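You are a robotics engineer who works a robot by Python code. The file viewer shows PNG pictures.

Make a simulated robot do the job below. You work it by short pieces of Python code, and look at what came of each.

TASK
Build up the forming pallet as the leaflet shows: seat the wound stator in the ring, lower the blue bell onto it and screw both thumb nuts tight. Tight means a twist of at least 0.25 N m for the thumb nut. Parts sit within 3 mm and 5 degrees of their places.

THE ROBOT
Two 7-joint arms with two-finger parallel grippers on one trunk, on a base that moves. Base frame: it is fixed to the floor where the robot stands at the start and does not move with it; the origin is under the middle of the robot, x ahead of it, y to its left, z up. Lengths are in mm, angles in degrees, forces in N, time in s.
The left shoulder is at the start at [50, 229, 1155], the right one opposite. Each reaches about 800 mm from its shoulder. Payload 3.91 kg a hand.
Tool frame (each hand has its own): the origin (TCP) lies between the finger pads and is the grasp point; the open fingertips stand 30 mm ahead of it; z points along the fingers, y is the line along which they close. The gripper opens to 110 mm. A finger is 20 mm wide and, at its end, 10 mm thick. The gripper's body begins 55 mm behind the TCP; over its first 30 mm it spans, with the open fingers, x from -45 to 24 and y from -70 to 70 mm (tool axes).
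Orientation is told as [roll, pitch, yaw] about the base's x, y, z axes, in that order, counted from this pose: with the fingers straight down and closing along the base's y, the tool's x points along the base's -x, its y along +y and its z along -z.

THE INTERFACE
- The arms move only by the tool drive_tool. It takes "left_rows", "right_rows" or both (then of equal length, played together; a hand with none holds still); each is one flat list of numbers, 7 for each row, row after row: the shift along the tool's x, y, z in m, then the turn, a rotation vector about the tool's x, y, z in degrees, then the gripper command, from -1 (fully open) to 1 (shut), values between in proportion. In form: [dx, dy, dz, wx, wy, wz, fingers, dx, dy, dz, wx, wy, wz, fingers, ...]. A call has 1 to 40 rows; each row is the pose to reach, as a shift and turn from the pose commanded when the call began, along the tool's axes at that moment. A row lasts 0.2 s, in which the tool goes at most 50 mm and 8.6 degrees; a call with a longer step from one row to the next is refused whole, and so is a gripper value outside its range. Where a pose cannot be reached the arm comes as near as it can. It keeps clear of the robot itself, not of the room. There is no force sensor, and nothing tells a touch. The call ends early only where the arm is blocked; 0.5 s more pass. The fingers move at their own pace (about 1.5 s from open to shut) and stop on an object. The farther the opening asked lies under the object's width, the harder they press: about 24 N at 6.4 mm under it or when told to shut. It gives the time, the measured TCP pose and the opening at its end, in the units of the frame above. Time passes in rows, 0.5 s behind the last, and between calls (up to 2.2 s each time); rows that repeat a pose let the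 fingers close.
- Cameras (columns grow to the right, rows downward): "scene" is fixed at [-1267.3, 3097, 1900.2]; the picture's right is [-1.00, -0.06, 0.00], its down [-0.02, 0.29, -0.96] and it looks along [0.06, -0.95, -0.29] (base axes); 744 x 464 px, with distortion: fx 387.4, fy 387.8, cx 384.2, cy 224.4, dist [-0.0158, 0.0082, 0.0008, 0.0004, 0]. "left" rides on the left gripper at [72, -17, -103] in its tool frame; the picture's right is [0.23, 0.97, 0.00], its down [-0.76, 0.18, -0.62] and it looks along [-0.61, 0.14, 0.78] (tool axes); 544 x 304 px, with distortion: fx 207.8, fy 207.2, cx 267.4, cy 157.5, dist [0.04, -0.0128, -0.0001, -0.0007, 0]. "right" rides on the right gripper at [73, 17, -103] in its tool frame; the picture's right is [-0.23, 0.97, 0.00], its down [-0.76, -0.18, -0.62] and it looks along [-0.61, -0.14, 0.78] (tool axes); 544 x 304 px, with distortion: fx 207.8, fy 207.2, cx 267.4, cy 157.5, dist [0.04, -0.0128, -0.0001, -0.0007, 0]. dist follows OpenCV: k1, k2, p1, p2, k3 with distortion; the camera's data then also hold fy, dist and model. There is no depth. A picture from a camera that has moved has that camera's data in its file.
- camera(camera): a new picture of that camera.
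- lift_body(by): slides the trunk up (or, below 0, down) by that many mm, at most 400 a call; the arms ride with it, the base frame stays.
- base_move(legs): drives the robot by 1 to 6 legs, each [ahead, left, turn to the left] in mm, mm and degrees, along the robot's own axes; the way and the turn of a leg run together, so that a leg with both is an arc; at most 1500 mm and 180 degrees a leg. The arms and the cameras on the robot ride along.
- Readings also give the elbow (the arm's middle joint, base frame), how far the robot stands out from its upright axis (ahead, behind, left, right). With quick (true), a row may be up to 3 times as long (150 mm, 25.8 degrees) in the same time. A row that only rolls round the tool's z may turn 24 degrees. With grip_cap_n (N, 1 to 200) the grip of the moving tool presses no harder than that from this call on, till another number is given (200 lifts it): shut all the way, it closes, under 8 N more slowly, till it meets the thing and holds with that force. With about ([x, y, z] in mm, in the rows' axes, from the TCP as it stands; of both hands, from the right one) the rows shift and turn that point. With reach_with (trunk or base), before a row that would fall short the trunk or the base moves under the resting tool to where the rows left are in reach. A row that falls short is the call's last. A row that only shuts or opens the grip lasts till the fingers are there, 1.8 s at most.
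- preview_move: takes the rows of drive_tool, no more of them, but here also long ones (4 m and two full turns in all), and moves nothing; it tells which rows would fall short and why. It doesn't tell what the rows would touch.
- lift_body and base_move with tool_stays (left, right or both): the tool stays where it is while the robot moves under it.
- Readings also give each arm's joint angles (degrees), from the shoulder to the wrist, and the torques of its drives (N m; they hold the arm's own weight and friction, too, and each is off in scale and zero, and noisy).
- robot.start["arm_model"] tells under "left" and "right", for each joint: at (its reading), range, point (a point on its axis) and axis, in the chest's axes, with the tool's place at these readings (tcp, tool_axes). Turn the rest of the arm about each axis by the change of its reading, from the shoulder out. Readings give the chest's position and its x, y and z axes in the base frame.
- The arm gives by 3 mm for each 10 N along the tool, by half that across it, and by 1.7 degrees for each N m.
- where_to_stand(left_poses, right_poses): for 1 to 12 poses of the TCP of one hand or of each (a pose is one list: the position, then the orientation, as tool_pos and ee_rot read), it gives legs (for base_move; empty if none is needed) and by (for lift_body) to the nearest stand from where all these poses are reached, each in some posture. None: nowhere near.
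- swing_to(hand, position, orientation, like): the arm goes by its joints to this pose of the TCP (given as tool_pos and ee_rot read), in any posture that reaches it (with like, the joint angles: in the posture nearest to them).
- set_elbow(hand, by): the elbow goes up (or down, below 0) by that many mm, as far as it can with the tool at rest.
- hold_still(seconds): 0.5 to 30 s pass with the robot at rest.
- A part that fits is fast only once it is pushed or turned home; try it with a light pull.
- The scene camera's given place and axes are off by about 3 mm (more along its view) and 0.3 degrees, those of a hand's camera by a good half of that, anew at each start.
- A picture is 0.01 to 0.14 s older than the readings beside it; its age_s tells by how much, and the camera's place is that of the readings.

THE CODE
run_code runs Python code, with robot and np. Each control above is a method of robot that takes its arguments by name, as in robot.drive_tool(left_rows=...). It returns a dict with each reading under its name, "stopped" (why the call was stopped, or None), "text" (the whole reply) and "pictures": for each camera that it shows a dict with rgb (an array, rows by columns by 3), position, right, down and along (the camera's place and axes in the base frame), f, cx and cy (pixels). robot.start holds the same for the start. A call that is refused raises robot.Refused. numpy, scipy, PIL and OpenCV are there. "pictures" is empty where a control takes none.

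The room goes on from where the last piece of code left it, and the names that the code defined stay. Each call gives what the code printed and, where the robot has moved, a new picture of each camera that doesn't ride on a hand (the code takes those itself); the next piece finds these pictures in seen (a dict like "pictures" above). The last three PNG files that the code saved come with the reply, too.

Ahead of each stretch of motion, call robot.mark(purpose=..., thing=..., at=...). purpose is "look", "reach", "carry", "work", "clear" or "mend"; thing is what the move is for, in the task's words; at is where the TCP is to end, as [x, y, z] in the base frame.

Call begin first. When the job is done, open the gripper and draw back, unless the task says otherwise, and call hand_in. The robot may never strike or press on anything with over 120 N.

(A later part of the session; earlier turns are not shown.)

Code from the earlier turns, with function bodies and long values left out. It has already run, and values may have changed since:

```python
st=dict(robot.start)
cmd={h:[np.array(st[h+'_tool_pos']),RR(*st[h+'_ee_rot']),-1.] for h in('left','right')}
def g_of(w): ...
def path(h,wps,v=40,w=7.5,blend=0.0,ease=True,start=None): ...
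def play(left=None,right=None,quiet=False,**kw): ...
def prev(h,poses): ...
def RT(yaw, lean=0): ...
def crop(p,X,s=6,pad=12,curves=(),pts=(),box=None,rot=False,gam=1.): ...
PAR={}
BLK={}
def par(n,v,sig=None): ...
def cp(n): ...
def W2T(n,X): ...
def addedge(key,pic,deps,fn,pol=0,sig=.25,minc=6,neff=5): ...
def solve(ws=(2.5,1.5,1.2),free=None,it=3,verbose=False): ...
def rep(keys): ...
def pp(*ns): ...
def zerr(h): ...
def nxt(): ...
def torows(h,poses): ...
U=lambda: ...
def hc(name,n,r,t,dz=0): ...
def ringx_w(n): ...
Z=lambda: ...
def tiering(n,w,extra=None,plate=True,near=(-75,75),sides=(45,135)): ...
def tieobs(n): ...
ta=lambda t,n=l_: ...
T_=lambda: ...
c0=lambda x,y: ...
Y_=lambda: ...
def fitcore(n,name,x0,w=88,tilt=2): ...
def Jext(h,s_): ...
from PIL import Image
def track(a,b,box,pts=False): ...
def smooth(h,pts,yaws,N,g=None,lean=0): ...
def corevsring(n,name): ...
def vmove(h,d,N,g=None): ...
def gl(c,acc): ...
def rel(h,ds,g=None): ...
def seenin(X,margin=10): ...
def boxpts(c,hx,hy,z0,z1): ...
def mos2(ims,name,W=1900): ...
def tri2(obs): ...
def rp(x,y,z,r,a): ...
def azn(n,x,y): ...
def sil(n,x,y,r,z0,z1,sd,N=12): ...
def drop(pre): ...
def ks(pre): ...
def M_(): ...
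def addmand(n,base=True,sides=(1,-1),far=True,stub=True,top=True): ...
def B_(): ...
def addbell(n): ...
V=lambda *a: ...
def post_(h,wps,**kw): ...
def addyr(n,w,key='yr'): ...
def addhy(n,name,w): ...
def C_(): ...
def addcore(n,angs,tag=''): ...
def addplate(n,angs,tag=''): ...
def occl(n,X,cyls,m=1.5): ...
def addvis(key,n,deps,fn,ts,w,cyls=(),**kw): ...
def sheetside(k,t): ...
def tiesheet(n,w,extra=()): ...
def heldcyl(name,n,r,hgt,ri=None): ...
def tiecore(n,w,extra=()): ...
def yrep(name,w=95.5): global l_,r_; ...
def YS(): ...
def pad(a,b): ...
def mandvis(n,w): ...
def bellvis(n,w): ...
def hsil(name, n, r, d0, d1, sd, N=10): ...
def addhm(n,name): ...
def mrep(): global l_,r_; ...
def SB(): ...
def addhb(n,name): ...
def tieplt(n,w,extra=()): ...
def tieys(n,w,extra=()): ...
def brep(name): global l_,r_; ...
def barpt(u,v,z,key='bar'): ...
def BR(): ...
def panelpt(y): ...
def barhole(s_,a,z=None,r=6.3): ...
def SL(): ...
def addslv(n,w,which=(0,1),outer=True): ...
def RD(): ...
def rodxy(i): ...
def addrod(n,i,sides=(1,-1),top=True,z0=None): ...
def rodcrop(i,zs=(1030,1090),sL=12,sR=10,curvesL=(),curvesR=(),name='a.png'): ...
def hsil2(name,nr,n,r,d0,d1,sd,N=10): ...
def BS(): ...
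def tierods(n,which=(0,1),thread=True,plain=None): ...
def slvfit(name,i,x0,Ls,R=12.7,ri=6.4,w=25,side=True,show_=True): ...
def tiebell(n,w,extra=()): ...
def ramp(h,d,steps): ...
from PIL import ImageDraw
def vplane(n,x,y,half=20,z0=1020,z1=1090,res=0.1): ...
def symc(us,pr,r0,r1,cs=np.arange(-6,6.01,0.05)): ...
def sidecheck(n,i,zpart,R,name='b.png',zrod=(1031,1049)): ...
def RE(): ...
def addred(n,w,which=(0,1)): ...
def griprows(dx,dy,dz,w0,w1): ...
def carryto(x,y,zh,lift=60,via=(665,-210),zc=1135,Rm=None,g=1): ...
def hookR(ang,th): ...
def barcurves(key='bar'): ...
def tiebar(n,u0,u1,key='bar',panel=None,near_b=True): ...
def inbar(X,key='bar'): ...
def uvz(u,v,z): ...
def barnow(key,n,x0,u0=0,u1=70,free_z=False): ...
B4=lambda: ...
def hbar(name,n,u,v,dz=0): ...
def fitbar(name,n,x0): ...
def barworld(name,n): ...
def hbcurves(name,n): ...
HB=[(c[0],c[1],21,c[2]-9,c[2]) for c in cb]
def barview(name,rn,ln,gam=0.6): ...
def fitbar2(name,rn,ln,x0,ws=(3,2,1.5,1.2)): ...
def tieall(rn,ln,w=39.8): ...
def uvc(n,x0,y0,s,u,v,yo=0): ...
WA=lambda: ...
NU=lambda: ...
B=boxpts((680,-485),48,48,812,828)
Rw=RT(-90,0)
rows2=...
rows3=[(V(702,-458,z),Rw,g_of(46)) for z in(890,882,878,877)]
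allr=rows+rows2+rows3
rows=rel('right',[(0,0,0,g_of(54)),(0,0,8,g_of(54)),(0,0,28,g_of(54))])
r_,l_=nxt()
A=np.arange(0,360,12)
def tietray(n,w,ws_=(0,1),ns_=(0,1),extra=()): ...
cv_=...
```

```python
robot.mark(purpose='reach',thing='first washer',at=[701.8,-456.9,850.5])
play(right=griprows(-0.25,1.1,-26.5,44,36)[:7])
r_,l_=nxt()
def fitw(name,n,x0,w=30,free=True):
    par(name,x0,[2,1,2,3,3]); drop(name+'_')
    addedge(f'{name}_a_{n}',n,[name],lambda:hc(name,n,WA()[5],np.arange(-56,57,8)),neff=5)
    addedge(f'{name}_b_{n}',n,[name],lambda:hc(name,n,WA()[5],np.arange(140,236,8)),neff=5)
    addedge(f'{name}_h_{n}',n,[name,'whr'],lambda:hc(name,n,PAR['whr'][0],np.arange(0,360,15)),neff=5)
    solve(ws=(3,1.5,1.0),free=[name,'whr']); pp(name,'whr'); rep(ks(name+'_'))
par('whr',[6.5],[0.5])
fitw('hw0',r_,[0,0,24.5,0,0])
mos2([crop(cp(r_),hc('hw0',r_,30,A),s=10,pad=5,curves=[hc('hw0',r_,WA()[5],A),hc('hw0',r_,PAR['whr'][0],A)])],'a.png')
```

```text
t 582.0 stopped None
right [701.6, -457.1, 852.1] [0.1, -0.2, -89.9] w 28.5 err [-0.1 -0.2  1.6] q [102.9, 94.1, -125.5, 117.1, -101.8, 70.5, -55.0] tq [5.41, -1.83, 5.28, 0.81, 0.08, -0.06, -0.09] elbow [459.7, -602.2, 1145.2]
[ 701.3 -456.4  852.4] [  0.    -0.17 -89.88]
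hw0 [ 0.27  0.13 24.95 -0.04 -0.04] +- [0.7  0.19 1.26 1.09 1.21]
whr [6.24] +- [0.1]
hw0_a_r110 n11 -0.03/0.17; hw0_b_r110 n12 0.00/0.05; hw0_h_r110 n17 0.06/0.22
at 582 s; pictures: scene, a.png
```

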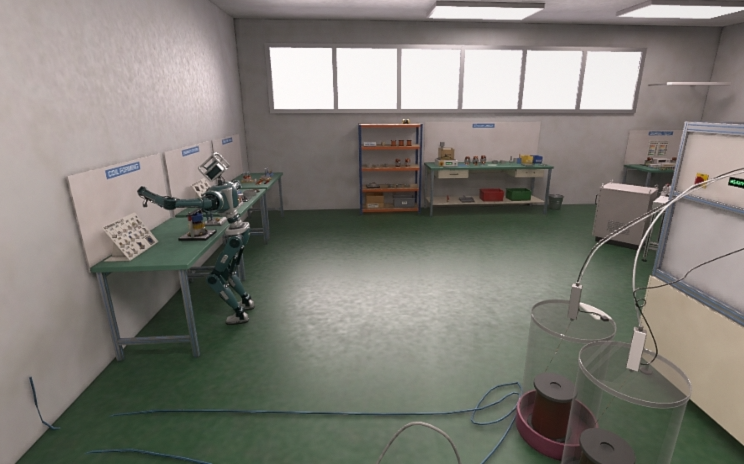

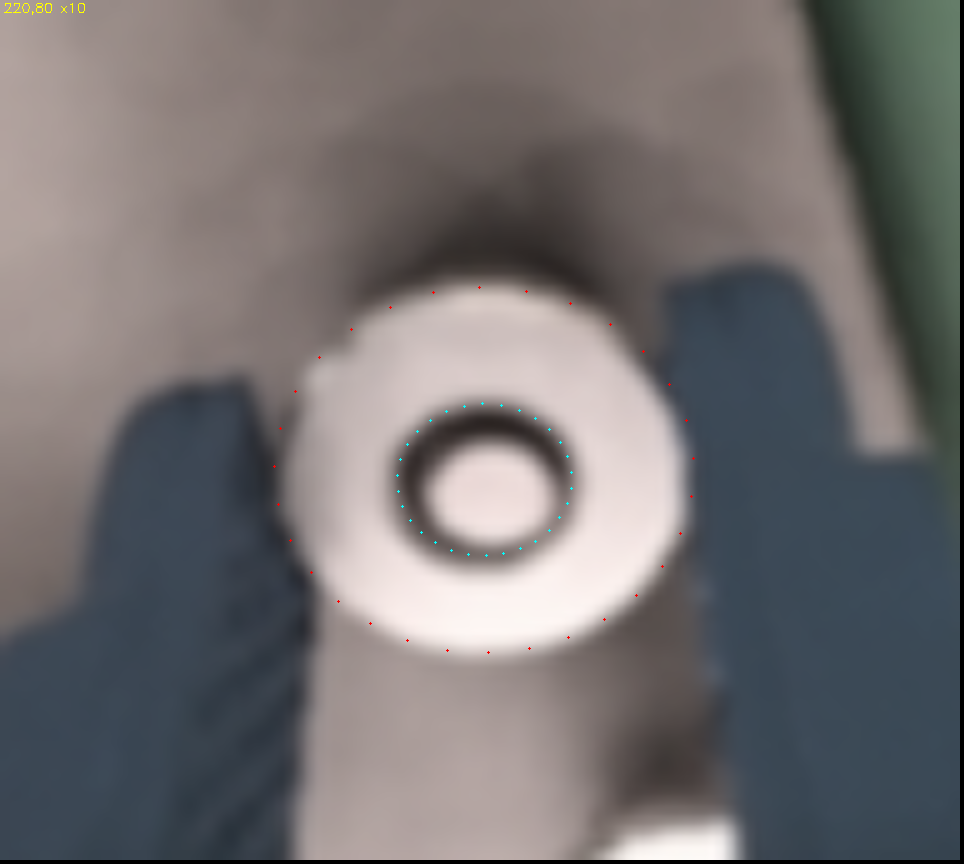

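```python
robot.mark(purpose='carry',thing='first washer',at=[581.3,74,1057])
Rl=RT(-100,0)
def carry2(x,y,zh,Rm,vias,zc=1108):
    pr=cmd['right'][0].copy()
    rows=rel('right',[(0,0,3),(0,0,10),(0,0,26)])
    rows+=path('right',[(pr+V(0,0,60),cmd['right'][1],1)]+[(V(*v),Rm,1) for v in vias]+[(V(x,y,zc),Rm,1)],v=38,blend=30,start=rows[-1])
    rows+=[(V(x,y,zh+(zc-zh)*a),Rm,1) for a in(0.55,0.22,0.06,0)]
    return rows
rows=carry2(581.3,74.2,1086,Rl,[(685,-220,1085),(640,0,1116)])
print(len(rows)); r=robot.preview_move(right_rows=torows('right',rows)); print(r['text'])
if 'every row' in r['text']:
    play(right=rows)
    r_,l_=nxt()
    fitw('hw1',r_,PAR['hw0'].copy())
    rodcrop(0,zs=(1025,1075),curvesL=[hc('hw1',r_,WA()[5],A)],curvesR=[hc('hw1',r_,WA()[5],A),hc('hw1',r_,6.3,A)])
```

```text
26
every row is in reach
t 587.5 stopped None
right [579.0, 73.5, 1087.3] [-0.2, 0.2, -100.0] w 28.5 err [-2.3 -0.7  1.3] q [121.2, -3.7, -93.3, 99.9, -59.8, 80.1, 29.8] tq [11.7, 2.84, 5.22, -3.75, 0.01, -0.15, -0.07] elbow [662.7, -210.1, 1320.8]
[ 579.8   74.3 1087.2] [  -0.14    0.2  -100.03]
hw1 [ 1.03  0.52 23.73 -0.38 -0.8 ] +- [0.63 0.18 1.16 1.19 1.27]
whr [6.29] +- [0.07]
hw1_a_r111 n14 -0.33/0.42; hw1_b_r111 n12 0.07/0.15; hw1_h_r111 n20 -0.17/0.29
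scaled 0.7972756410256411
at 588 s; pictures: scene, a.png
```

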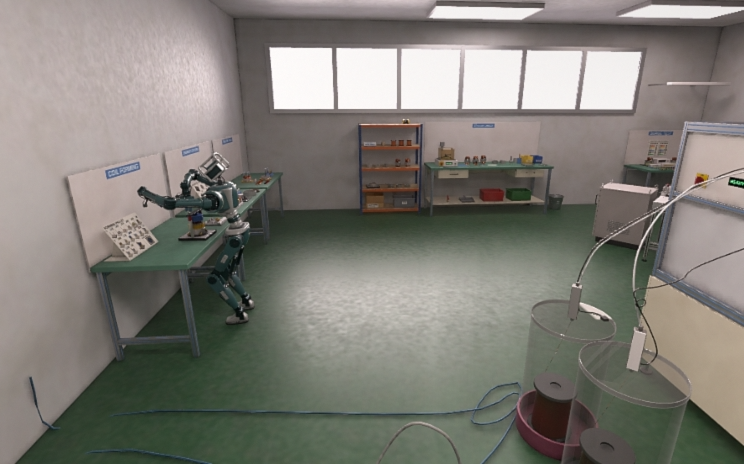

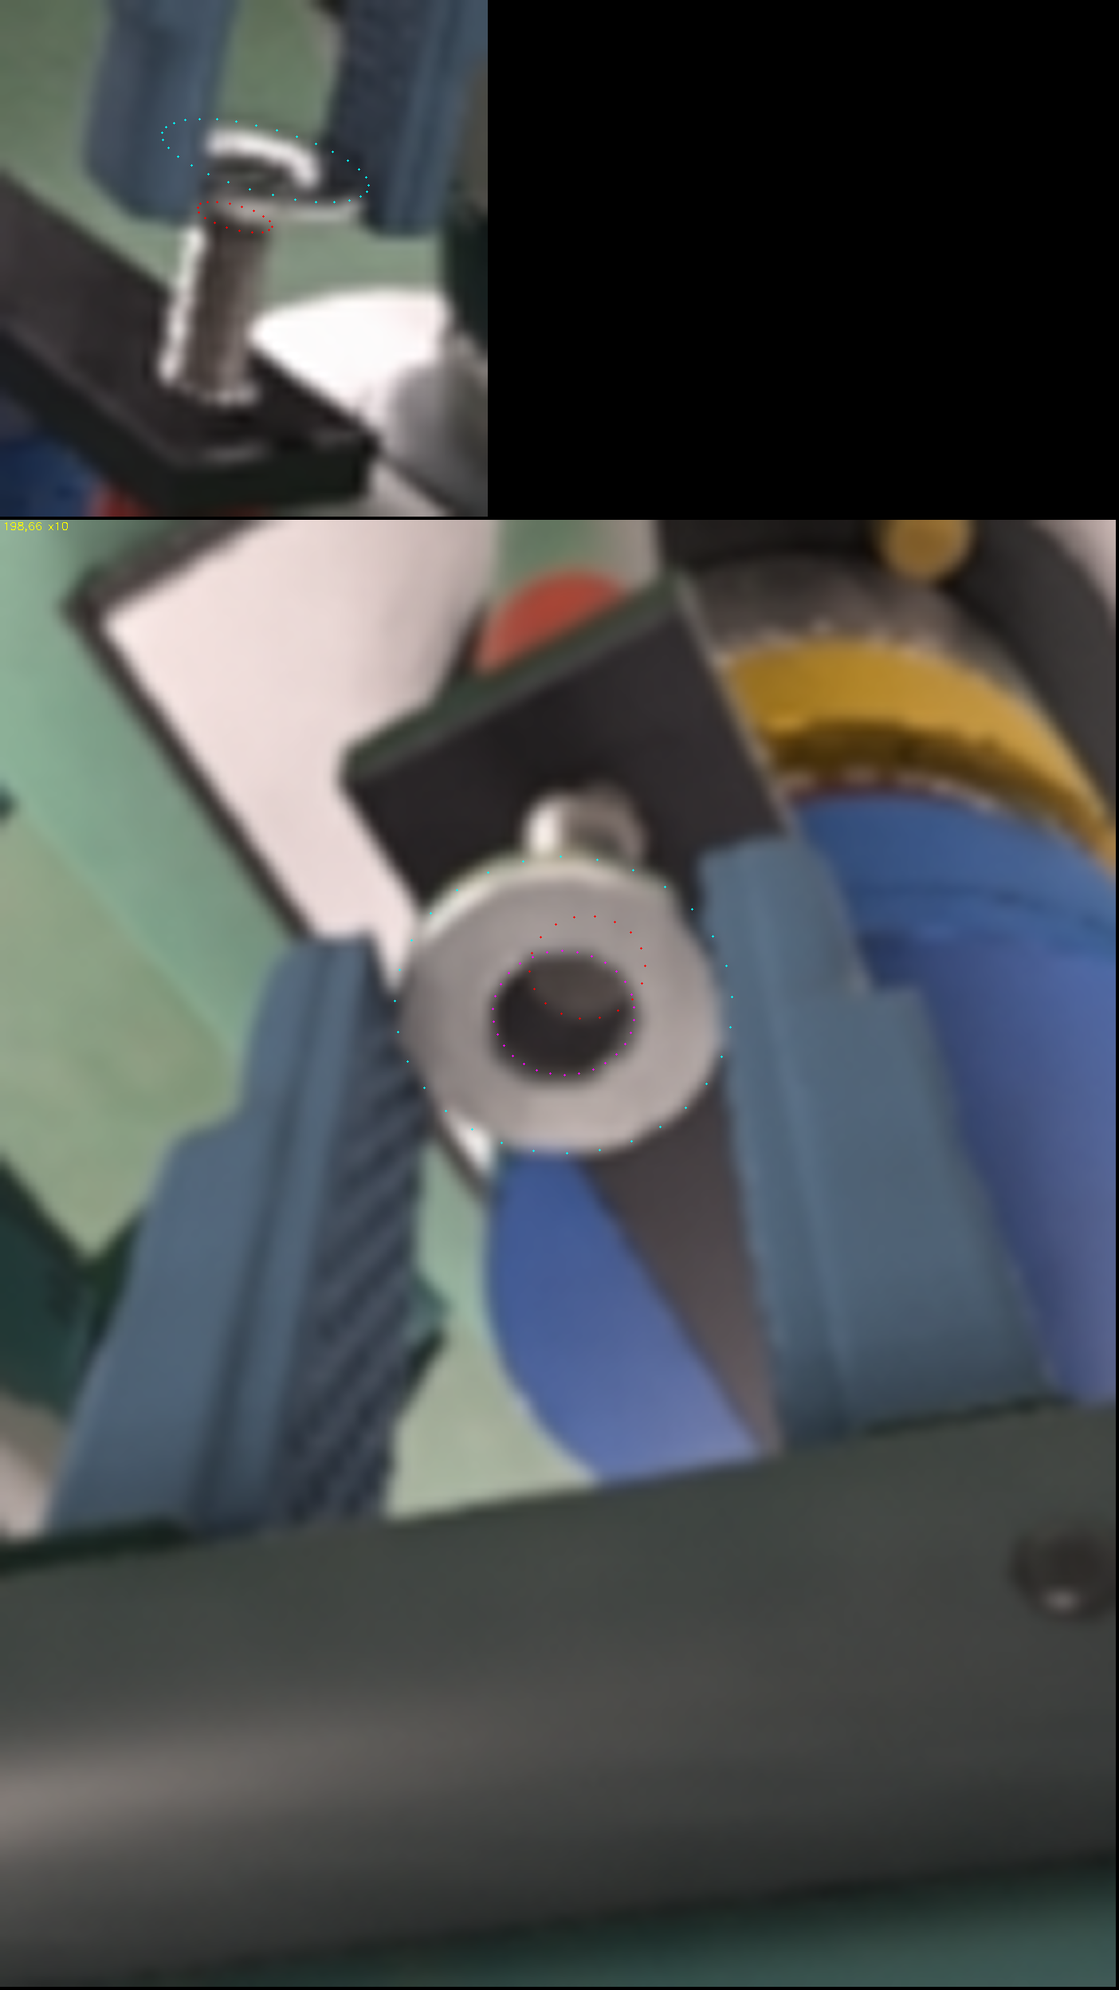

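```python
BARO=[(o[0],o[1],o[2],1016.5,1026.3) for o in HB]
def tie2(rn,ln,w,ex=()):
    for n,ww in((rn,w),(ln,107.5)):
        if n is None: continue
        tiesheet(n,ww,BARO+list(ex)); tiebell(n,ww,BARO+list(ex)); tieplt(n,ww,BARO+list(ex))
    fr=['dp_'+n for n in(rn,ln) if n]
    solve(ws=(3,1.5,1.2),free=fr); pp(*fr)
def fitw(name,n,x0,zs=0.4):
    par(name,x0,[2,1,zs,1.5,1]); drop(name+'_')
    addedge(f'{name}_b_{n}',n,[name],lambda:hc(name,n,WA()[5]-0.1,np.arange(140,236,8)),neff=5)
    addedge(f'{name}_h_{n}',n,[name,'whr'],lambda:hc(name,n,PAR['whr'][0],np.arange(0,360,15)),neff=8)
    solve(ws=(3,1.5,1.0),free=[name,'whr']); pp(name,'whr'); rep(ks(name+'_'))
def washcheck(name,i,x0,w=28.5):
    fitw(name,r_,x0)
    c=hc(name,r_,0,0)[0]
    tie2(r_,l_,w,[(c[0],c[1],16,c[2]-3,c[2])])
    c=hc(name,r_,0,0)[0]
    print('washer top centre',c.round(2),'off model rod',(c[:2]-rodxy(i)).round(2),'tcp',cp(r_)['tcp'].round(1))
    x,y=rodxy(i)
    us,zs,im,e=vplane(l_,x,y,half=30,z0=1015,z1=1080)
    I=Image.fromarray((255*(np.clip(im,0,255)/255)**0.7).astype(np.uint8)); d=ImageDraw.Draw(I)
    for s_ in(-15,-5.4,0,5.4,15):
        for yy in range(0,650,12): d.line([(s_+30)*10,yy,(s_+30)*10,yy+2],fill=(255,0,0))
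    for z in range(1020,1080,5): d.line([0,(1080-z)*10,8,(1080-z)*10],fill=(255,255,0)); d.text((10,(1080-z)*10-5),str(z),fill=(255,255,0))
    print('e',e.round(2))
    cv_=[rp(x,y,RD()[4],RD()[5],np.arange(0,360,15)),hc(name,r_,WA()[5],A),hc(name,r_,PAR['whr'][0],A),rp(x,y,1026.3,RD()[5],np.arange(0,360,15)),rp(x,y,c[2],PAR['whr'][0],A)]
    X=np.vstack([hc(name,r_,17,A),rp(x,y,1026,8,A)])
    mos2([np.array(I),crop(cp(r_),X,s=14,pad=2,curves=cv_,gam=0.7)],'a.png')
    return c
c=washcheck('hw1',0,[0.3,0.15,25,0,0])
```

```text
hw1 [-1.000e-02  3.700e-01  2.491e+01  6.100e-01 -1.400e-01] +- [0.25 0.11 0.38 1.08 0.7 ]
whr [6.46] +- [0.07]
hw1_b_r111 n12 0.03/0.15; hw1_h_r111 n23 -0.20/0.21
dp_r111 [-0.36 -1.65 -0.75 -0.03  0.08  0.07] +- [0.2  0.32 0.3  0.07 0.05 0.07]
dp_l111 [-0.31  0.17 -0.65 -0.08 -0.05  0.  ] +- [0.45 0.52 0.46 0.06 0.06 0.08]
washer top centre [ 580.59   73.53 1061.5 ] off model rod [-1.57 -0.12] tcp [ 580.3   73.5 1086.4]
e [-0.75  0.67  0.  ]
at 588 s; pictures: a.png
```

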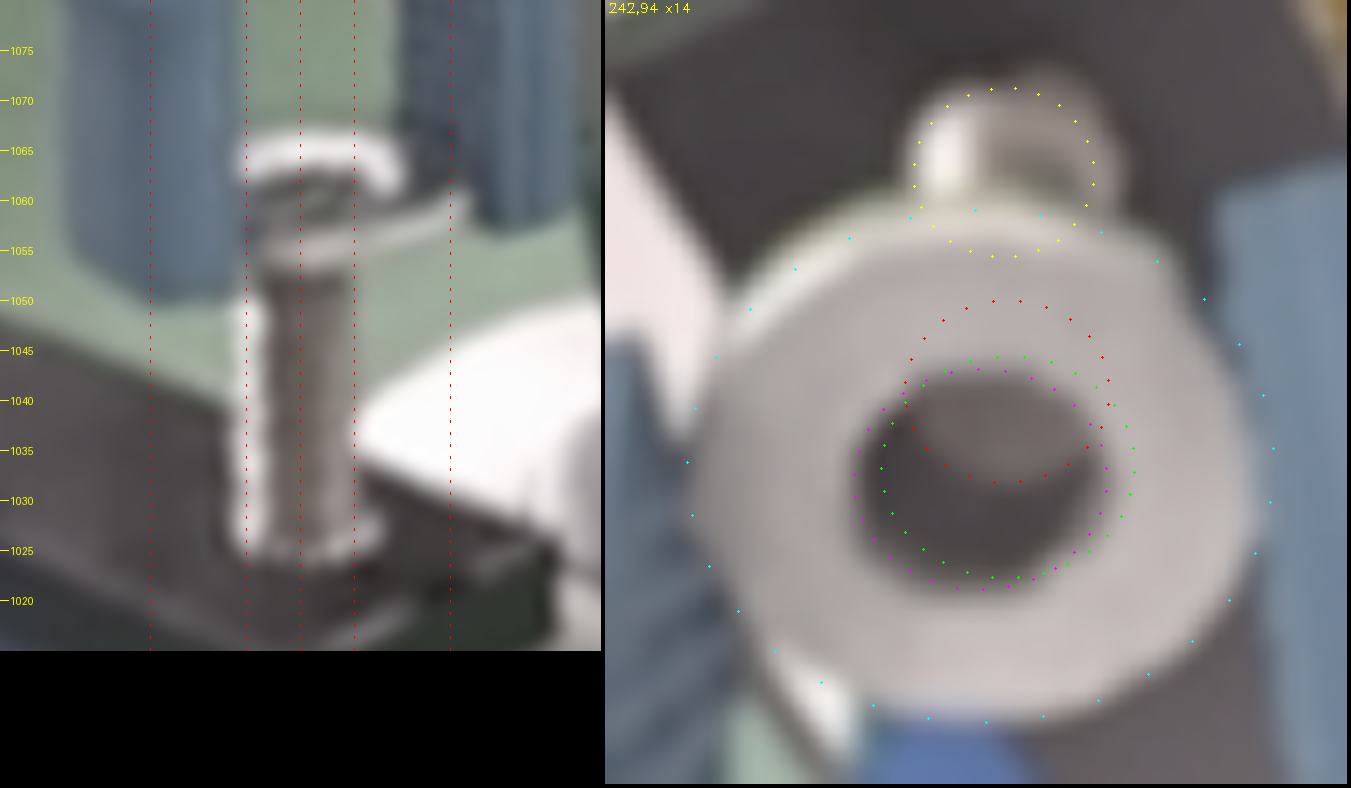

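```python
play(right=rel('right',[(1.0,0,-1.2),(1.6,-0.1,-2.4),(1.6,-0.1,-3.2)]))
r_,l_=nxt()
c=washcheck('hw2',0,[0.1,0.3,25,0,0])
```

```text
t 588.2 stopped None
right [579.7, 73.8, 1084.4] [-0.2, 0.2, -100.0] w 28.5 err [-3.2 -0.3  1.6] q [121.0, -3.5, -93.6, 100.1, -60.1, 79.9, 29.7] tq [11.65, 3.34, 5.22, -4.13, 0.01, -0.12, -0.11] elbow [666.0, -210.2, 1318.1]
[ 581.1   73.5 1084.3] [  -0.24    0.22 -100.02]
hw2 [-0.13  0.24 25.   -0.03  0.27] +- [0.25 0.11 0.38 1.04 0.68]
whr [6.51] +- [0.05]
hw2_b_r112 n12 0.10/0.13; hw2_h_r112 n24 -0.09/0.13
dp_r112 [-0.58 -0.51 -0.34 -0.14 -0.1   0.08] +- [0.2  0.32 0.3  0.07 0.05 0.07]
dp_l112 [-0.27  0.12 -0.62 -0.08 -0.06  0.01] +- [0.45 0.52 0.46 0.06 0.06 0.08]
washer top centre [ 582.16   72.57 1058.94] off model rod [-0.   -1.08] tcp [ 582.    72.7 1083.9]
e [-0.75  0.67  0.  ]
at 588 s; pictures: scene, a.png
```

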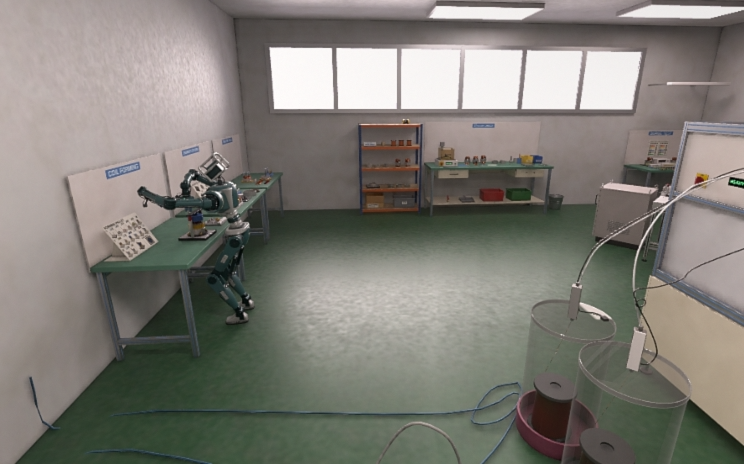

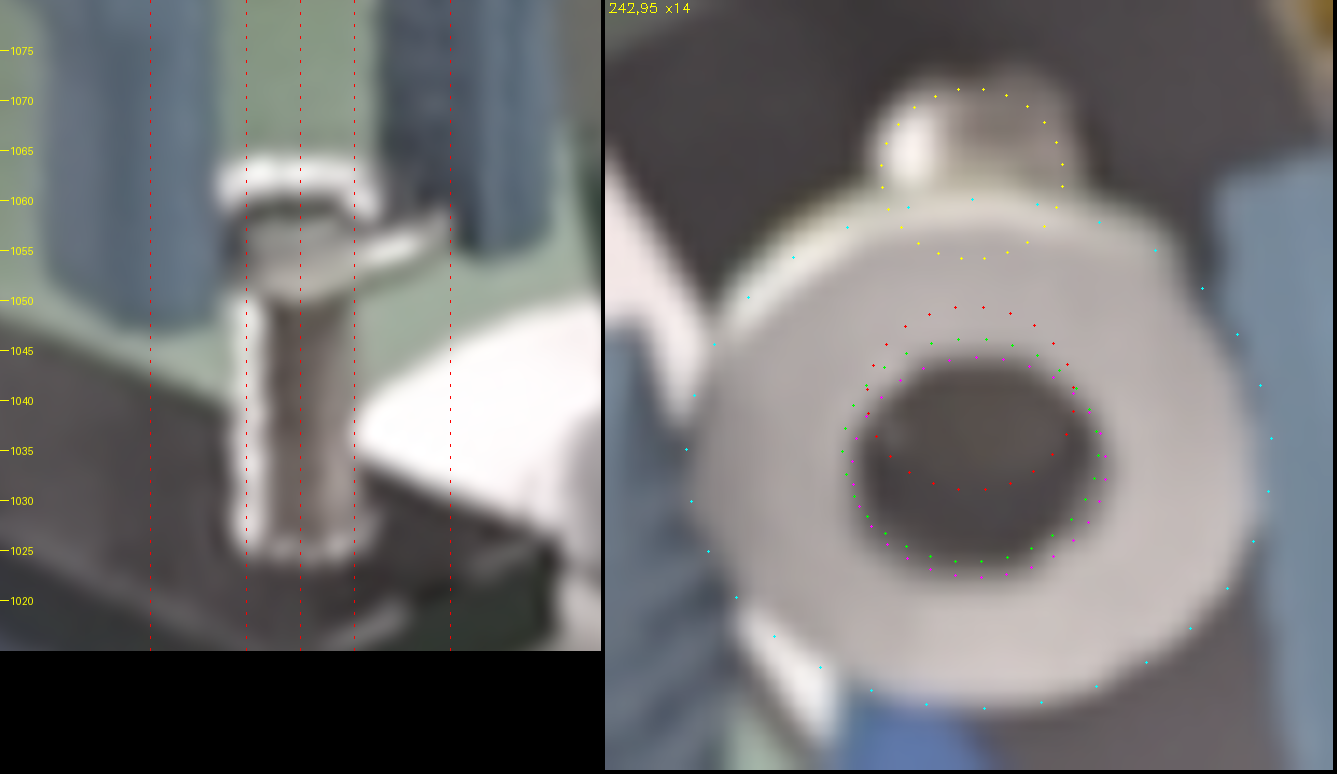

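```python
play(right=rel('right',[(-0.1,0.6,-1),(-0.1,0.7,-2.5),(-0.1,0.7,-4),(-0.1,0.7,-5.5),(-0.1,0.7,-7)]))
r_,l_=nxt()
c=washcheck('hw3',0,[0.,0.3,25,0,0])
```

```text
t 589.5 stopped None
right [580.9, 75.6, 1076.1] [-0.2, 0.2, -100.0] w 28.5 err [-1.9  0.8  0.3] q [120.3, -3.9, -94.4, 100.3, -60.9, 79.0, 30.0] tq [11.9, 2.77, 5.25, -3.69, 0.01, -0.13, -0.08] elbow [666.7, -211.4, 1313.4]
[ 581.5   75.8 1076.2] [  -0.18    0.2  -100.  ]
hw3 [ 0.21  0.37 24.84 -0.67 -0.69] +- [0.24 0.1  0.38 1.02 0.68]
whr [6.56] +- [0.04]
hw3_b_r113 n12 -0.04/0.10; hw3_h_r113 n15 -0.14/0.27
dp_r113 [ 0.4  -1.68 -0.74 -0.17 -0.02  0.03] +- [0.2  0.31 0.33 0.07 0.04 0.07]
dp_l113 [-0.28  0.24 -0.62 -0.09 -0.06  0.01] +- [0.45 0.53 0.46 0.06 0.06 0.08]
washer top centre [ 582.81   74.56 1050.71] off model rod [0.65 0.91] tcp [ 582.5   74.4 1075.5]
e [-0.75  0.67  0.  ]
at 590 s; pictures: scene, a.png
```

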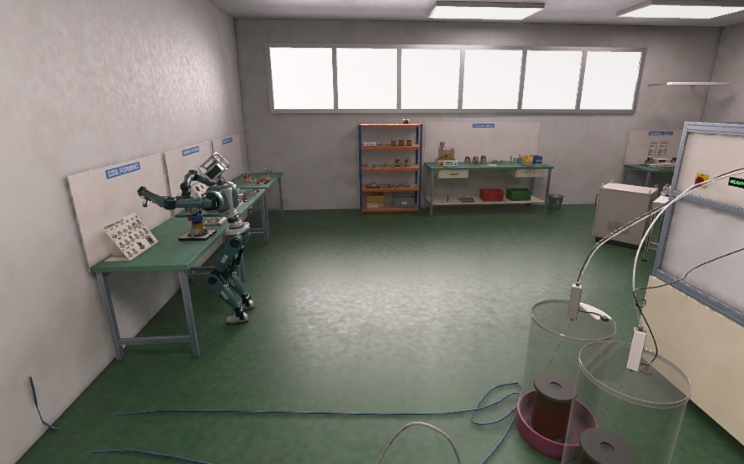

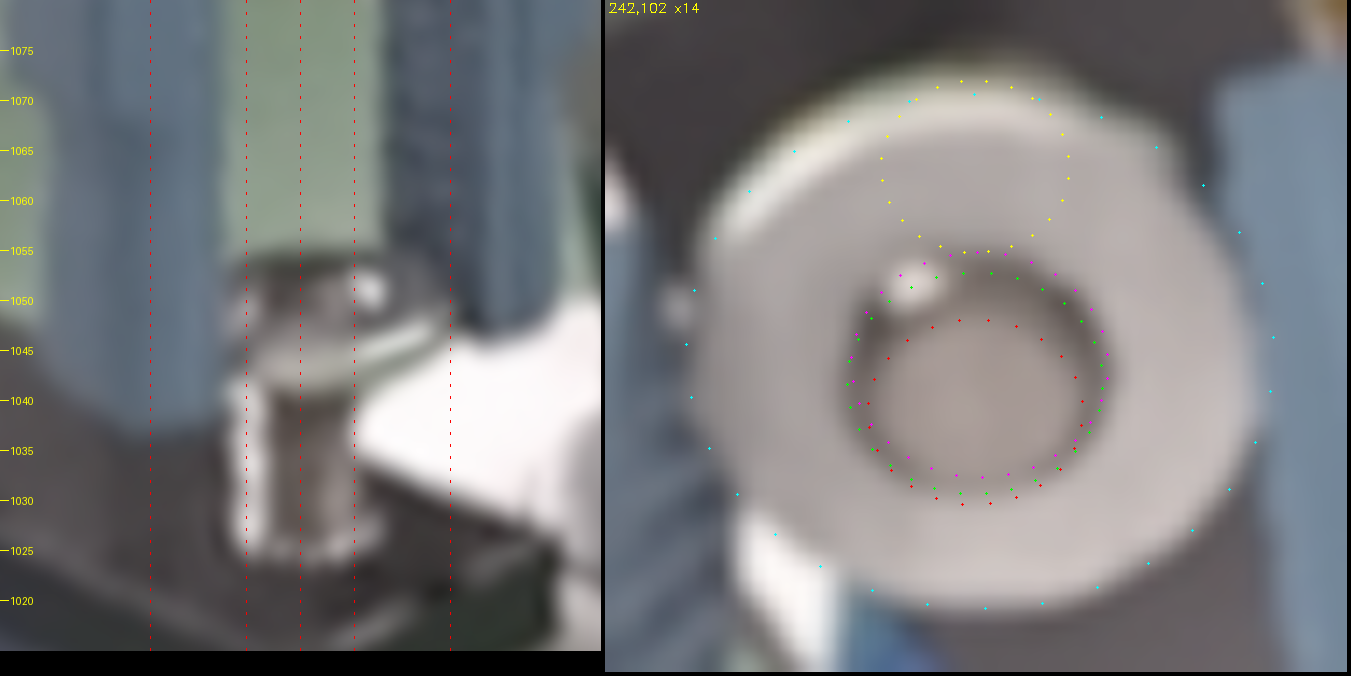

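```python
play(right=ramp('right',(-0.4,-0.5,-17.3),[3,5,5,3,1.3]))
print(zerr('right'))
robot.mark(purpose='clear',thing='first washer',at=[584,72,1105])
rows=rel('right',[(0,0,0,g_of(42)),(0,0,8,g_of(44)),(0,0,28,g_of(44))])
p0=rows[-1][0]
rows2=path('right',[(p0+V(6,-4,28),Rl,g_of(44)),(V(650,-20,1112),Rl,g_of(44)),(V(695,-230,1085),Rw,g_of(44)),(V(709,-490,935),Rw,g_of(44)),(V(709,-506.5,905),Rw,g_of(44))],v=40,blend=30,start=rows[-1],ease=False)
rows3=[(V(709,-506.5,z),Rw,g_of(44)) for z in(890,882,878,877)]
r=robot.preview_move(right_rows=torows('right',rows+rows2+rows3)); print(r['text'])
if 'every row' in r['text']:
    play(right=rows,quiet=True)
    robot.mark(purpose='reach',thing='second washer',at=[709,-506.5,850.5])
    play(right=rows2+rows3)
    r_,l_=nxt()
    tietray(r_,44,ws_=(1,))
    solve(ws=(4,2,1.2),free=['dp_'+r_]); pp('dp_'+r_); rep([k for k in BLK if k.endswith(r_)])
    print(cp(r_)['tcp'], W2T(r_,V(WA()[2],WA()[3],WA()[4])))
    cv_=[rp(WA()[2*i],WA()[2*i+1],WA()[4],WA()[5],A) for i in(1,)]+[rp(NU()[2*i],NU()[2*i+1],NU()[4],r,A) for i in(0,1) for r in NU()[5:7]]
    mos2([crop(cp(r_),None,s=3,box=(0,0,544,260),curves=cv_),crop(cp(l_),boxpts((590,-25),40,125,970,1070),s=7,pad=4,rot=True,gam=0.7)],'a.png')
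```

```text
t 590.7 stopped None
right [581.4, 72.2, 1059.5] [-0.2, 0.2, -100.0] w 28.5 err [-1.  -2.1  1. ] q [119.0, -4.1, -96.0, 101.6, -62.6, 77.1, 30.8] tq [11.87, 3.31, 5.33, -3.53, 0.01, -0.13, -0.08] elbow [670.7, -205.5, 1304.3]
1.0
every row is in reach
t 597.0 stopped None
right [708.1, -506.2, 878.2] [0.0, 0.1, -90.1] w 44.5 err [-0.9  0.3  1.2] q [102.6, 99.1, -118.2, 111.5, -97.7, 76.0, -66.4] tq [4.4, -1.68, 5.72, 0.32, 0.08, -0.12, -0.12] elbow [432.3, -605.7, 1140.3]
[ 708.7 -506.4  878.1] [-5.00e-02  1.30e-01 -9.01e+01]
dp_r114 [-0.78 -0.53  0.52 -0.08 -0.13 -0.1 ] +- [0.16 0.17 0.25 0.1  0.1  0.08]
wa1or114#0_r114 n36 -0.18/0.31; nu0or114#0_r114 n18 0.11/0.25; nu0ir114#0_r114 n16 0.65/0.65; nu1or114#0_r114 n16 -0.03/0.10; nu1ir114#0_r114 n18 0.44/0.44
[ 708.61108878 -507.09892988  878.43301627] [[-0.44685883  1.15630491 51.3573394 ]]
at 597 s; pictures: scene, a.png
```

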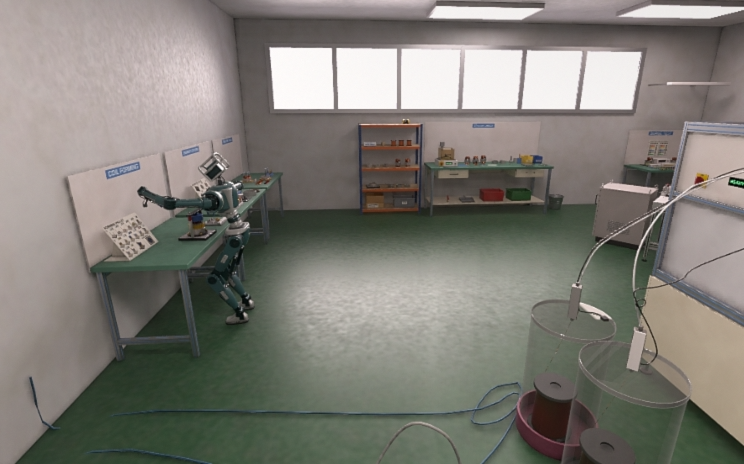

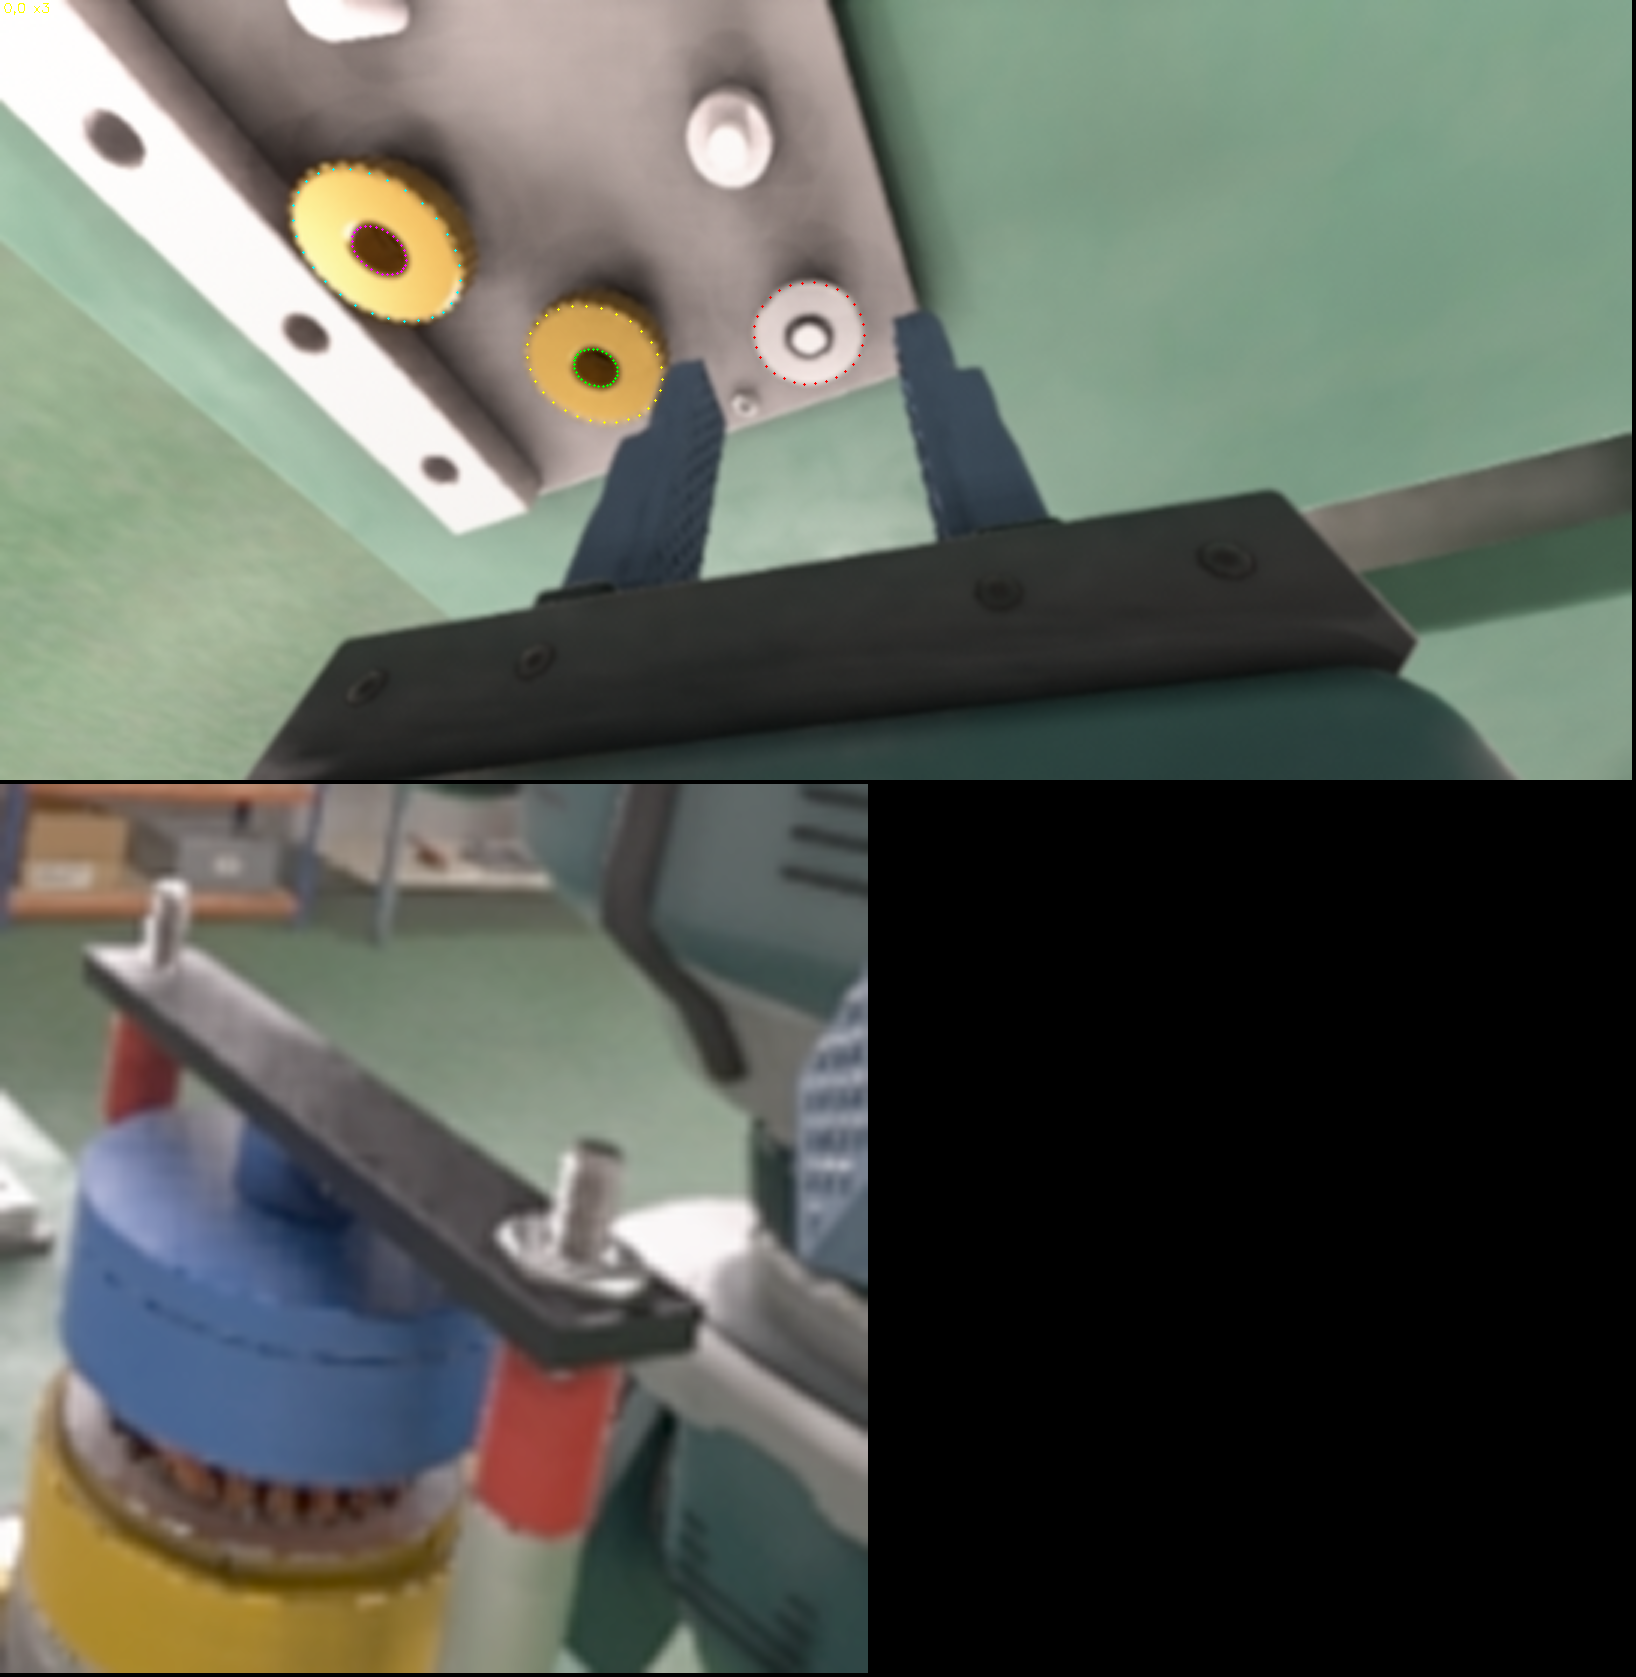

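```python
play(right=griprows(0.9,-0.4,-26.2,42,36)[:7])
r_,l_=nxt()
fitw('hw4',r_,[0,0,25.3,0,0])
mos2([crop(cp(r_),hc('hw4',r_,30,A),s=8,pad=5,curves=[hc('hw4',r_,WA()[5],A),hc('hw4',r_,PAR['whr'][0],A)])],'b.png')
if 27<st['right_width']<30.5 and abs(PAR['hw4'][0])<3:
    robot.mark(purpose='carry',thing='second washer',at=[598,-124,1059])
    rows=carry2(598.3,-123.8,1085,Rl,[(690,-300,1040),(640,-170,1112)])
    r=robot.preview_move(right_rows=torows('right',rows)); print(len(rows),r['text'])
    if 'every row' in r['text']:
        play(right=rows)
        r_,l_=nxt()
        c=washcheck('hw5',1,PAR['hw4'].copy())
```

```text
t 599.0 stopped None
right [710.1, -506.0, 852.6] [0.0, 0.1, -90.1] w 28.6 err [0.2 0.9 1.8] q [99.7, 96.9, -121.0, 109.5, -98.4, 70.3, -65.8] tq [5.13, -1.83, 5.57, 0.48, 0.1, -0.11, -0.09] elbow [441.1, -602.4, 1142.6]
[ 709.3 -506.4  852.6] [-4.000e-02  1.800e-01 -9.011e+01]
hw4 [-0.9  -0.13 25.39 -0.48  0.76] +- [0.25 0.11 0.38 1.03 0.66]
whr [6.57] +- [0.04]
hw4_b_r115 n12 0.08/0.08; hw4_h_r115 n21 -0.01/0.20
22 every row is in reach
t 603.7 stopped None
right [596.6, -122.4, 1085.6] [0.1, -0.2, -99.9] w 28.6 err [-1.7  1.4  0.6] q [122.7, 35.0, -93.8, 133.1, -60.0, 83.4, 25.0] tq [10.74, -0.49, 4.57, -4.05, 0.12, -0.12, -0.05] elbow [656.6, -414.6, 1300.2]
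[ 596.9 -122.7 1086. ] [ 1.000e-02 -1.300e-01 -9.991e+01]
hw5 [-0.88  0.41 25.38 -1.08  1.04] +- [0.24 0.11 0.38 1.05 0.65]
whr [6.61] +- [0.03]
hw5_b_r116 n12 0.07/0.09; hw5_h_r116 n21 -0.15/0.18
dp_r116 [ 0.21 -0.23 -1.19 -0.05 -0.21 -0.04] +- [0.29 0.34 0.33 0.07 0.06 0.07]
dp_l116 [-0.26  0.2  -0.63 -0.09 -0.05  0.01] +- [0.45 0.53 0.46 0.06 0.06 0.08]
washer top centre [ 597.73 -124.17 1059.84] off model rod [-0.56 -0.11] tcp [ 597.4 -123.2 1085.2]
e [-0.92  0.4   0.  ]
at 604 s; pictures: scene, b.png, a.png
```

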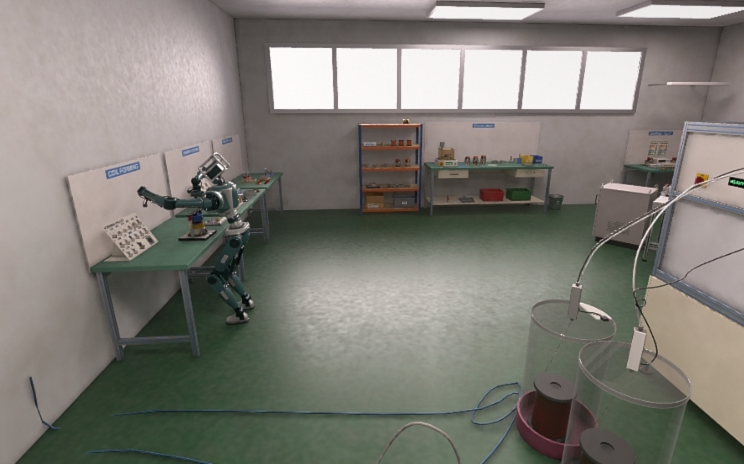

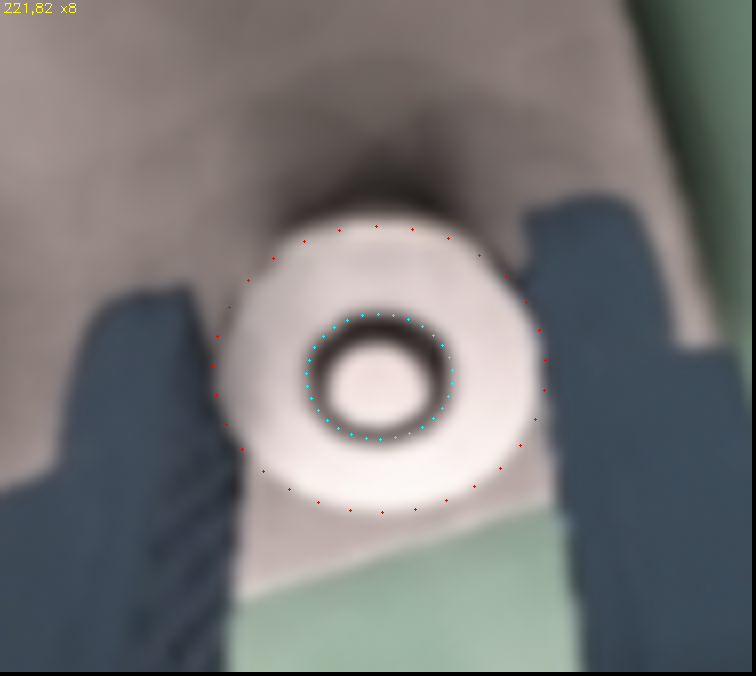

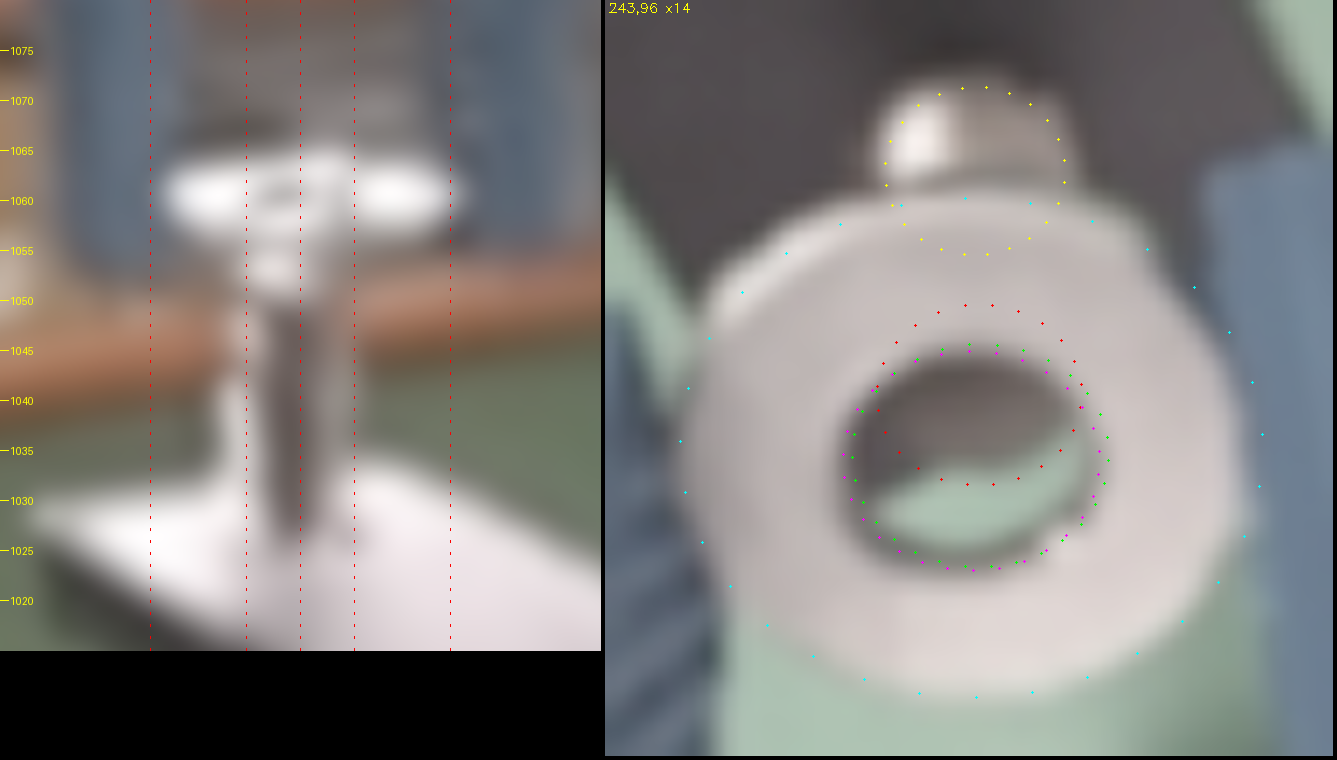

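```python
play(right=rel('right',[(0.5,0.4,-0.9),(0.7,0.5,-1.8)]))
r_,l_=nxt()
c=washcheck('hw6',1,PAR['hw4'].copy())
```

```text
t 604.5 stopped None
right [597.9, -121.8, 1083.6] [0.1, -0.2, -99.9] w 28.6 err [-1.1  1.5  0.4] q [122.5, 34.8, -94.0, 133.0, -60.4, 83.2, 25.0] tq [10.25, -0.49, 4.26, -3.59, -0.01, -0.15, -0.06] elbow [658.8, -416.7, 1300.6]
[ 598.5 -122.1 1083.9] [ 3.00e-02 -5.00e-02 -9.99e+01]
hw6 [-0.99  0.28 25.44 -0.98  1.29] +- [0.24 0.11 0.38 1.05 0.65]
whr [6.62] +- [0.03]
hw6_b_r117 n12 0.11/0.12; hw6_h_r117 n22 -0.07/0.13
dp_r117 [-0.44 -0.12 -1.14 -0.11 -0.1   0.02] +- [0.32 0.32 0.33 0.08 0.07 0.09]
dp_l117 [-0.3   0.19 -0.6  -0.08 -0.05  0.  ] +- [0.45 0.53 0.46 0.06 0.06 0.08]
washer top centre [ 598.74 -123.64 1057.61] off model rod [0.44 0.43] tcp [ 598.6 -122.6 1083. ]
e [-0.92  0.4   0.  ]
at 605 s; pictures: scene, a.png
```

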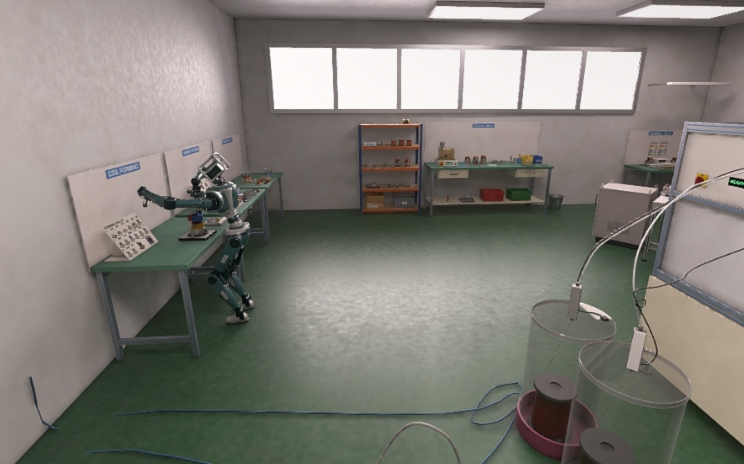

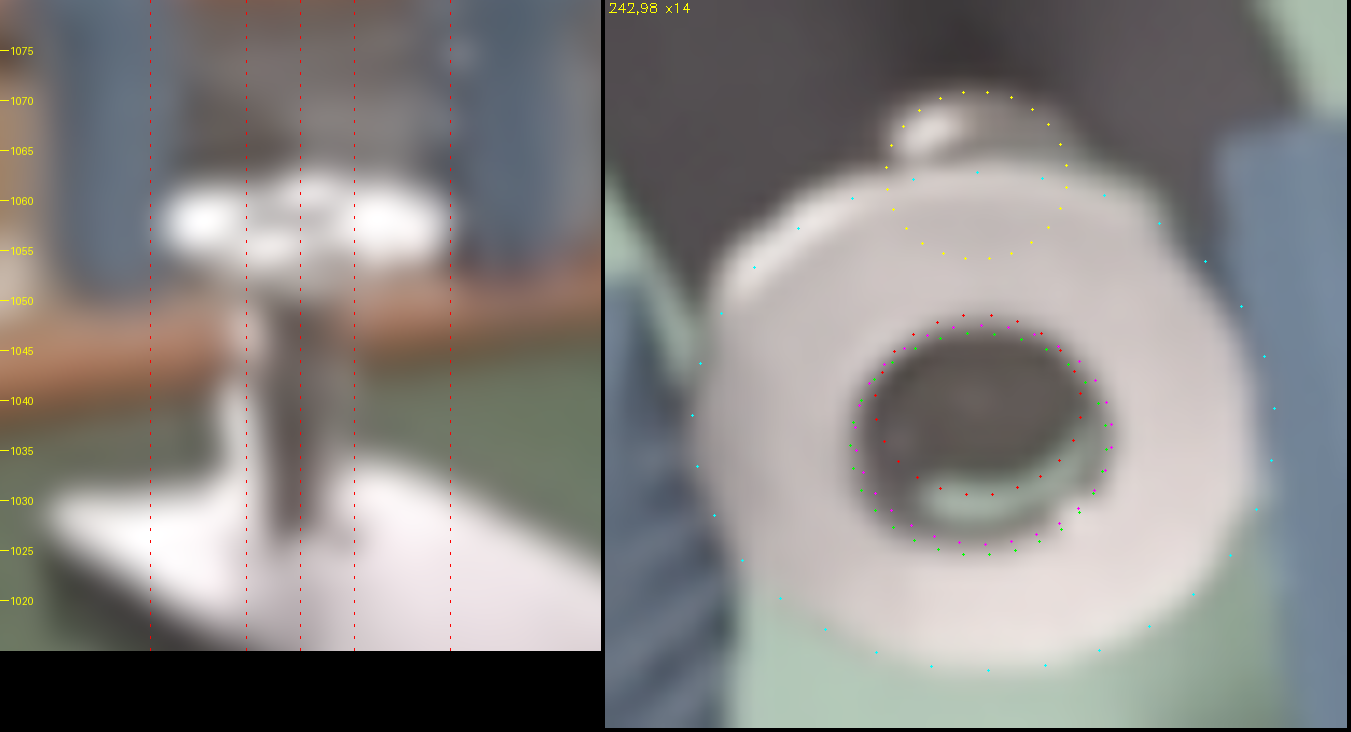

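```python
play(right=rel('right',[(0,0.1,-1.2),(0,0.1,-2.7),(0,0.1,-4.2),(0,0.1,-5.7),(0,0.1,-7)]))
r_,l_=nxt()
c=washcheck('hw7',1,PAR['hw4'].copy())
```

```text
t 606.0 stopped None
right [597.6, -123.5, 1076.6] [0.2, -0.3, -99.9] w 28.1 err [-1.4 -0.3  0.4] q [121.9, 34.7, -94.6, 133.6, -61.4, 82.7, 25.5] tq [9.73, -0.27, 4.2, -3.44, 0.03, -0.51, -0.08] elbow [659.8, -414.3, 1297.0]
[ 597.9 -123.9 1077.7] [  0.12  -0.17 -99.87]
hw7 [-0.91 -0.22 25.2   1.11 -1.08] +- [0.26 0.12 0.38 1.15 0.77]
whr [6.62] +- [0.03]
hw7_b_r118 n12 -0.35/0.41; hw7_h_r118 n16 0.05/0.14
dp_r118 [ 0.23  0.66 -1.85 -0.06 -0.11 -0.04] +- [0.31 0.33 0.32 0.08 0.07 0.09]
dp_l118 [-0.31  0.15 -0.62 -0.09 -0.06  0.01] +- [0.45 0.53 0.46 0.06 0.06 0.08]
washer top centre [ 598.14 -124.47 1051.71] off model rod [-0.16 -0.4 ] tcp [ 598.5 -123.6 1076.9]
e [-0.92  0.4   0.  ]
at 606 s; pictures: scene, a.png
```

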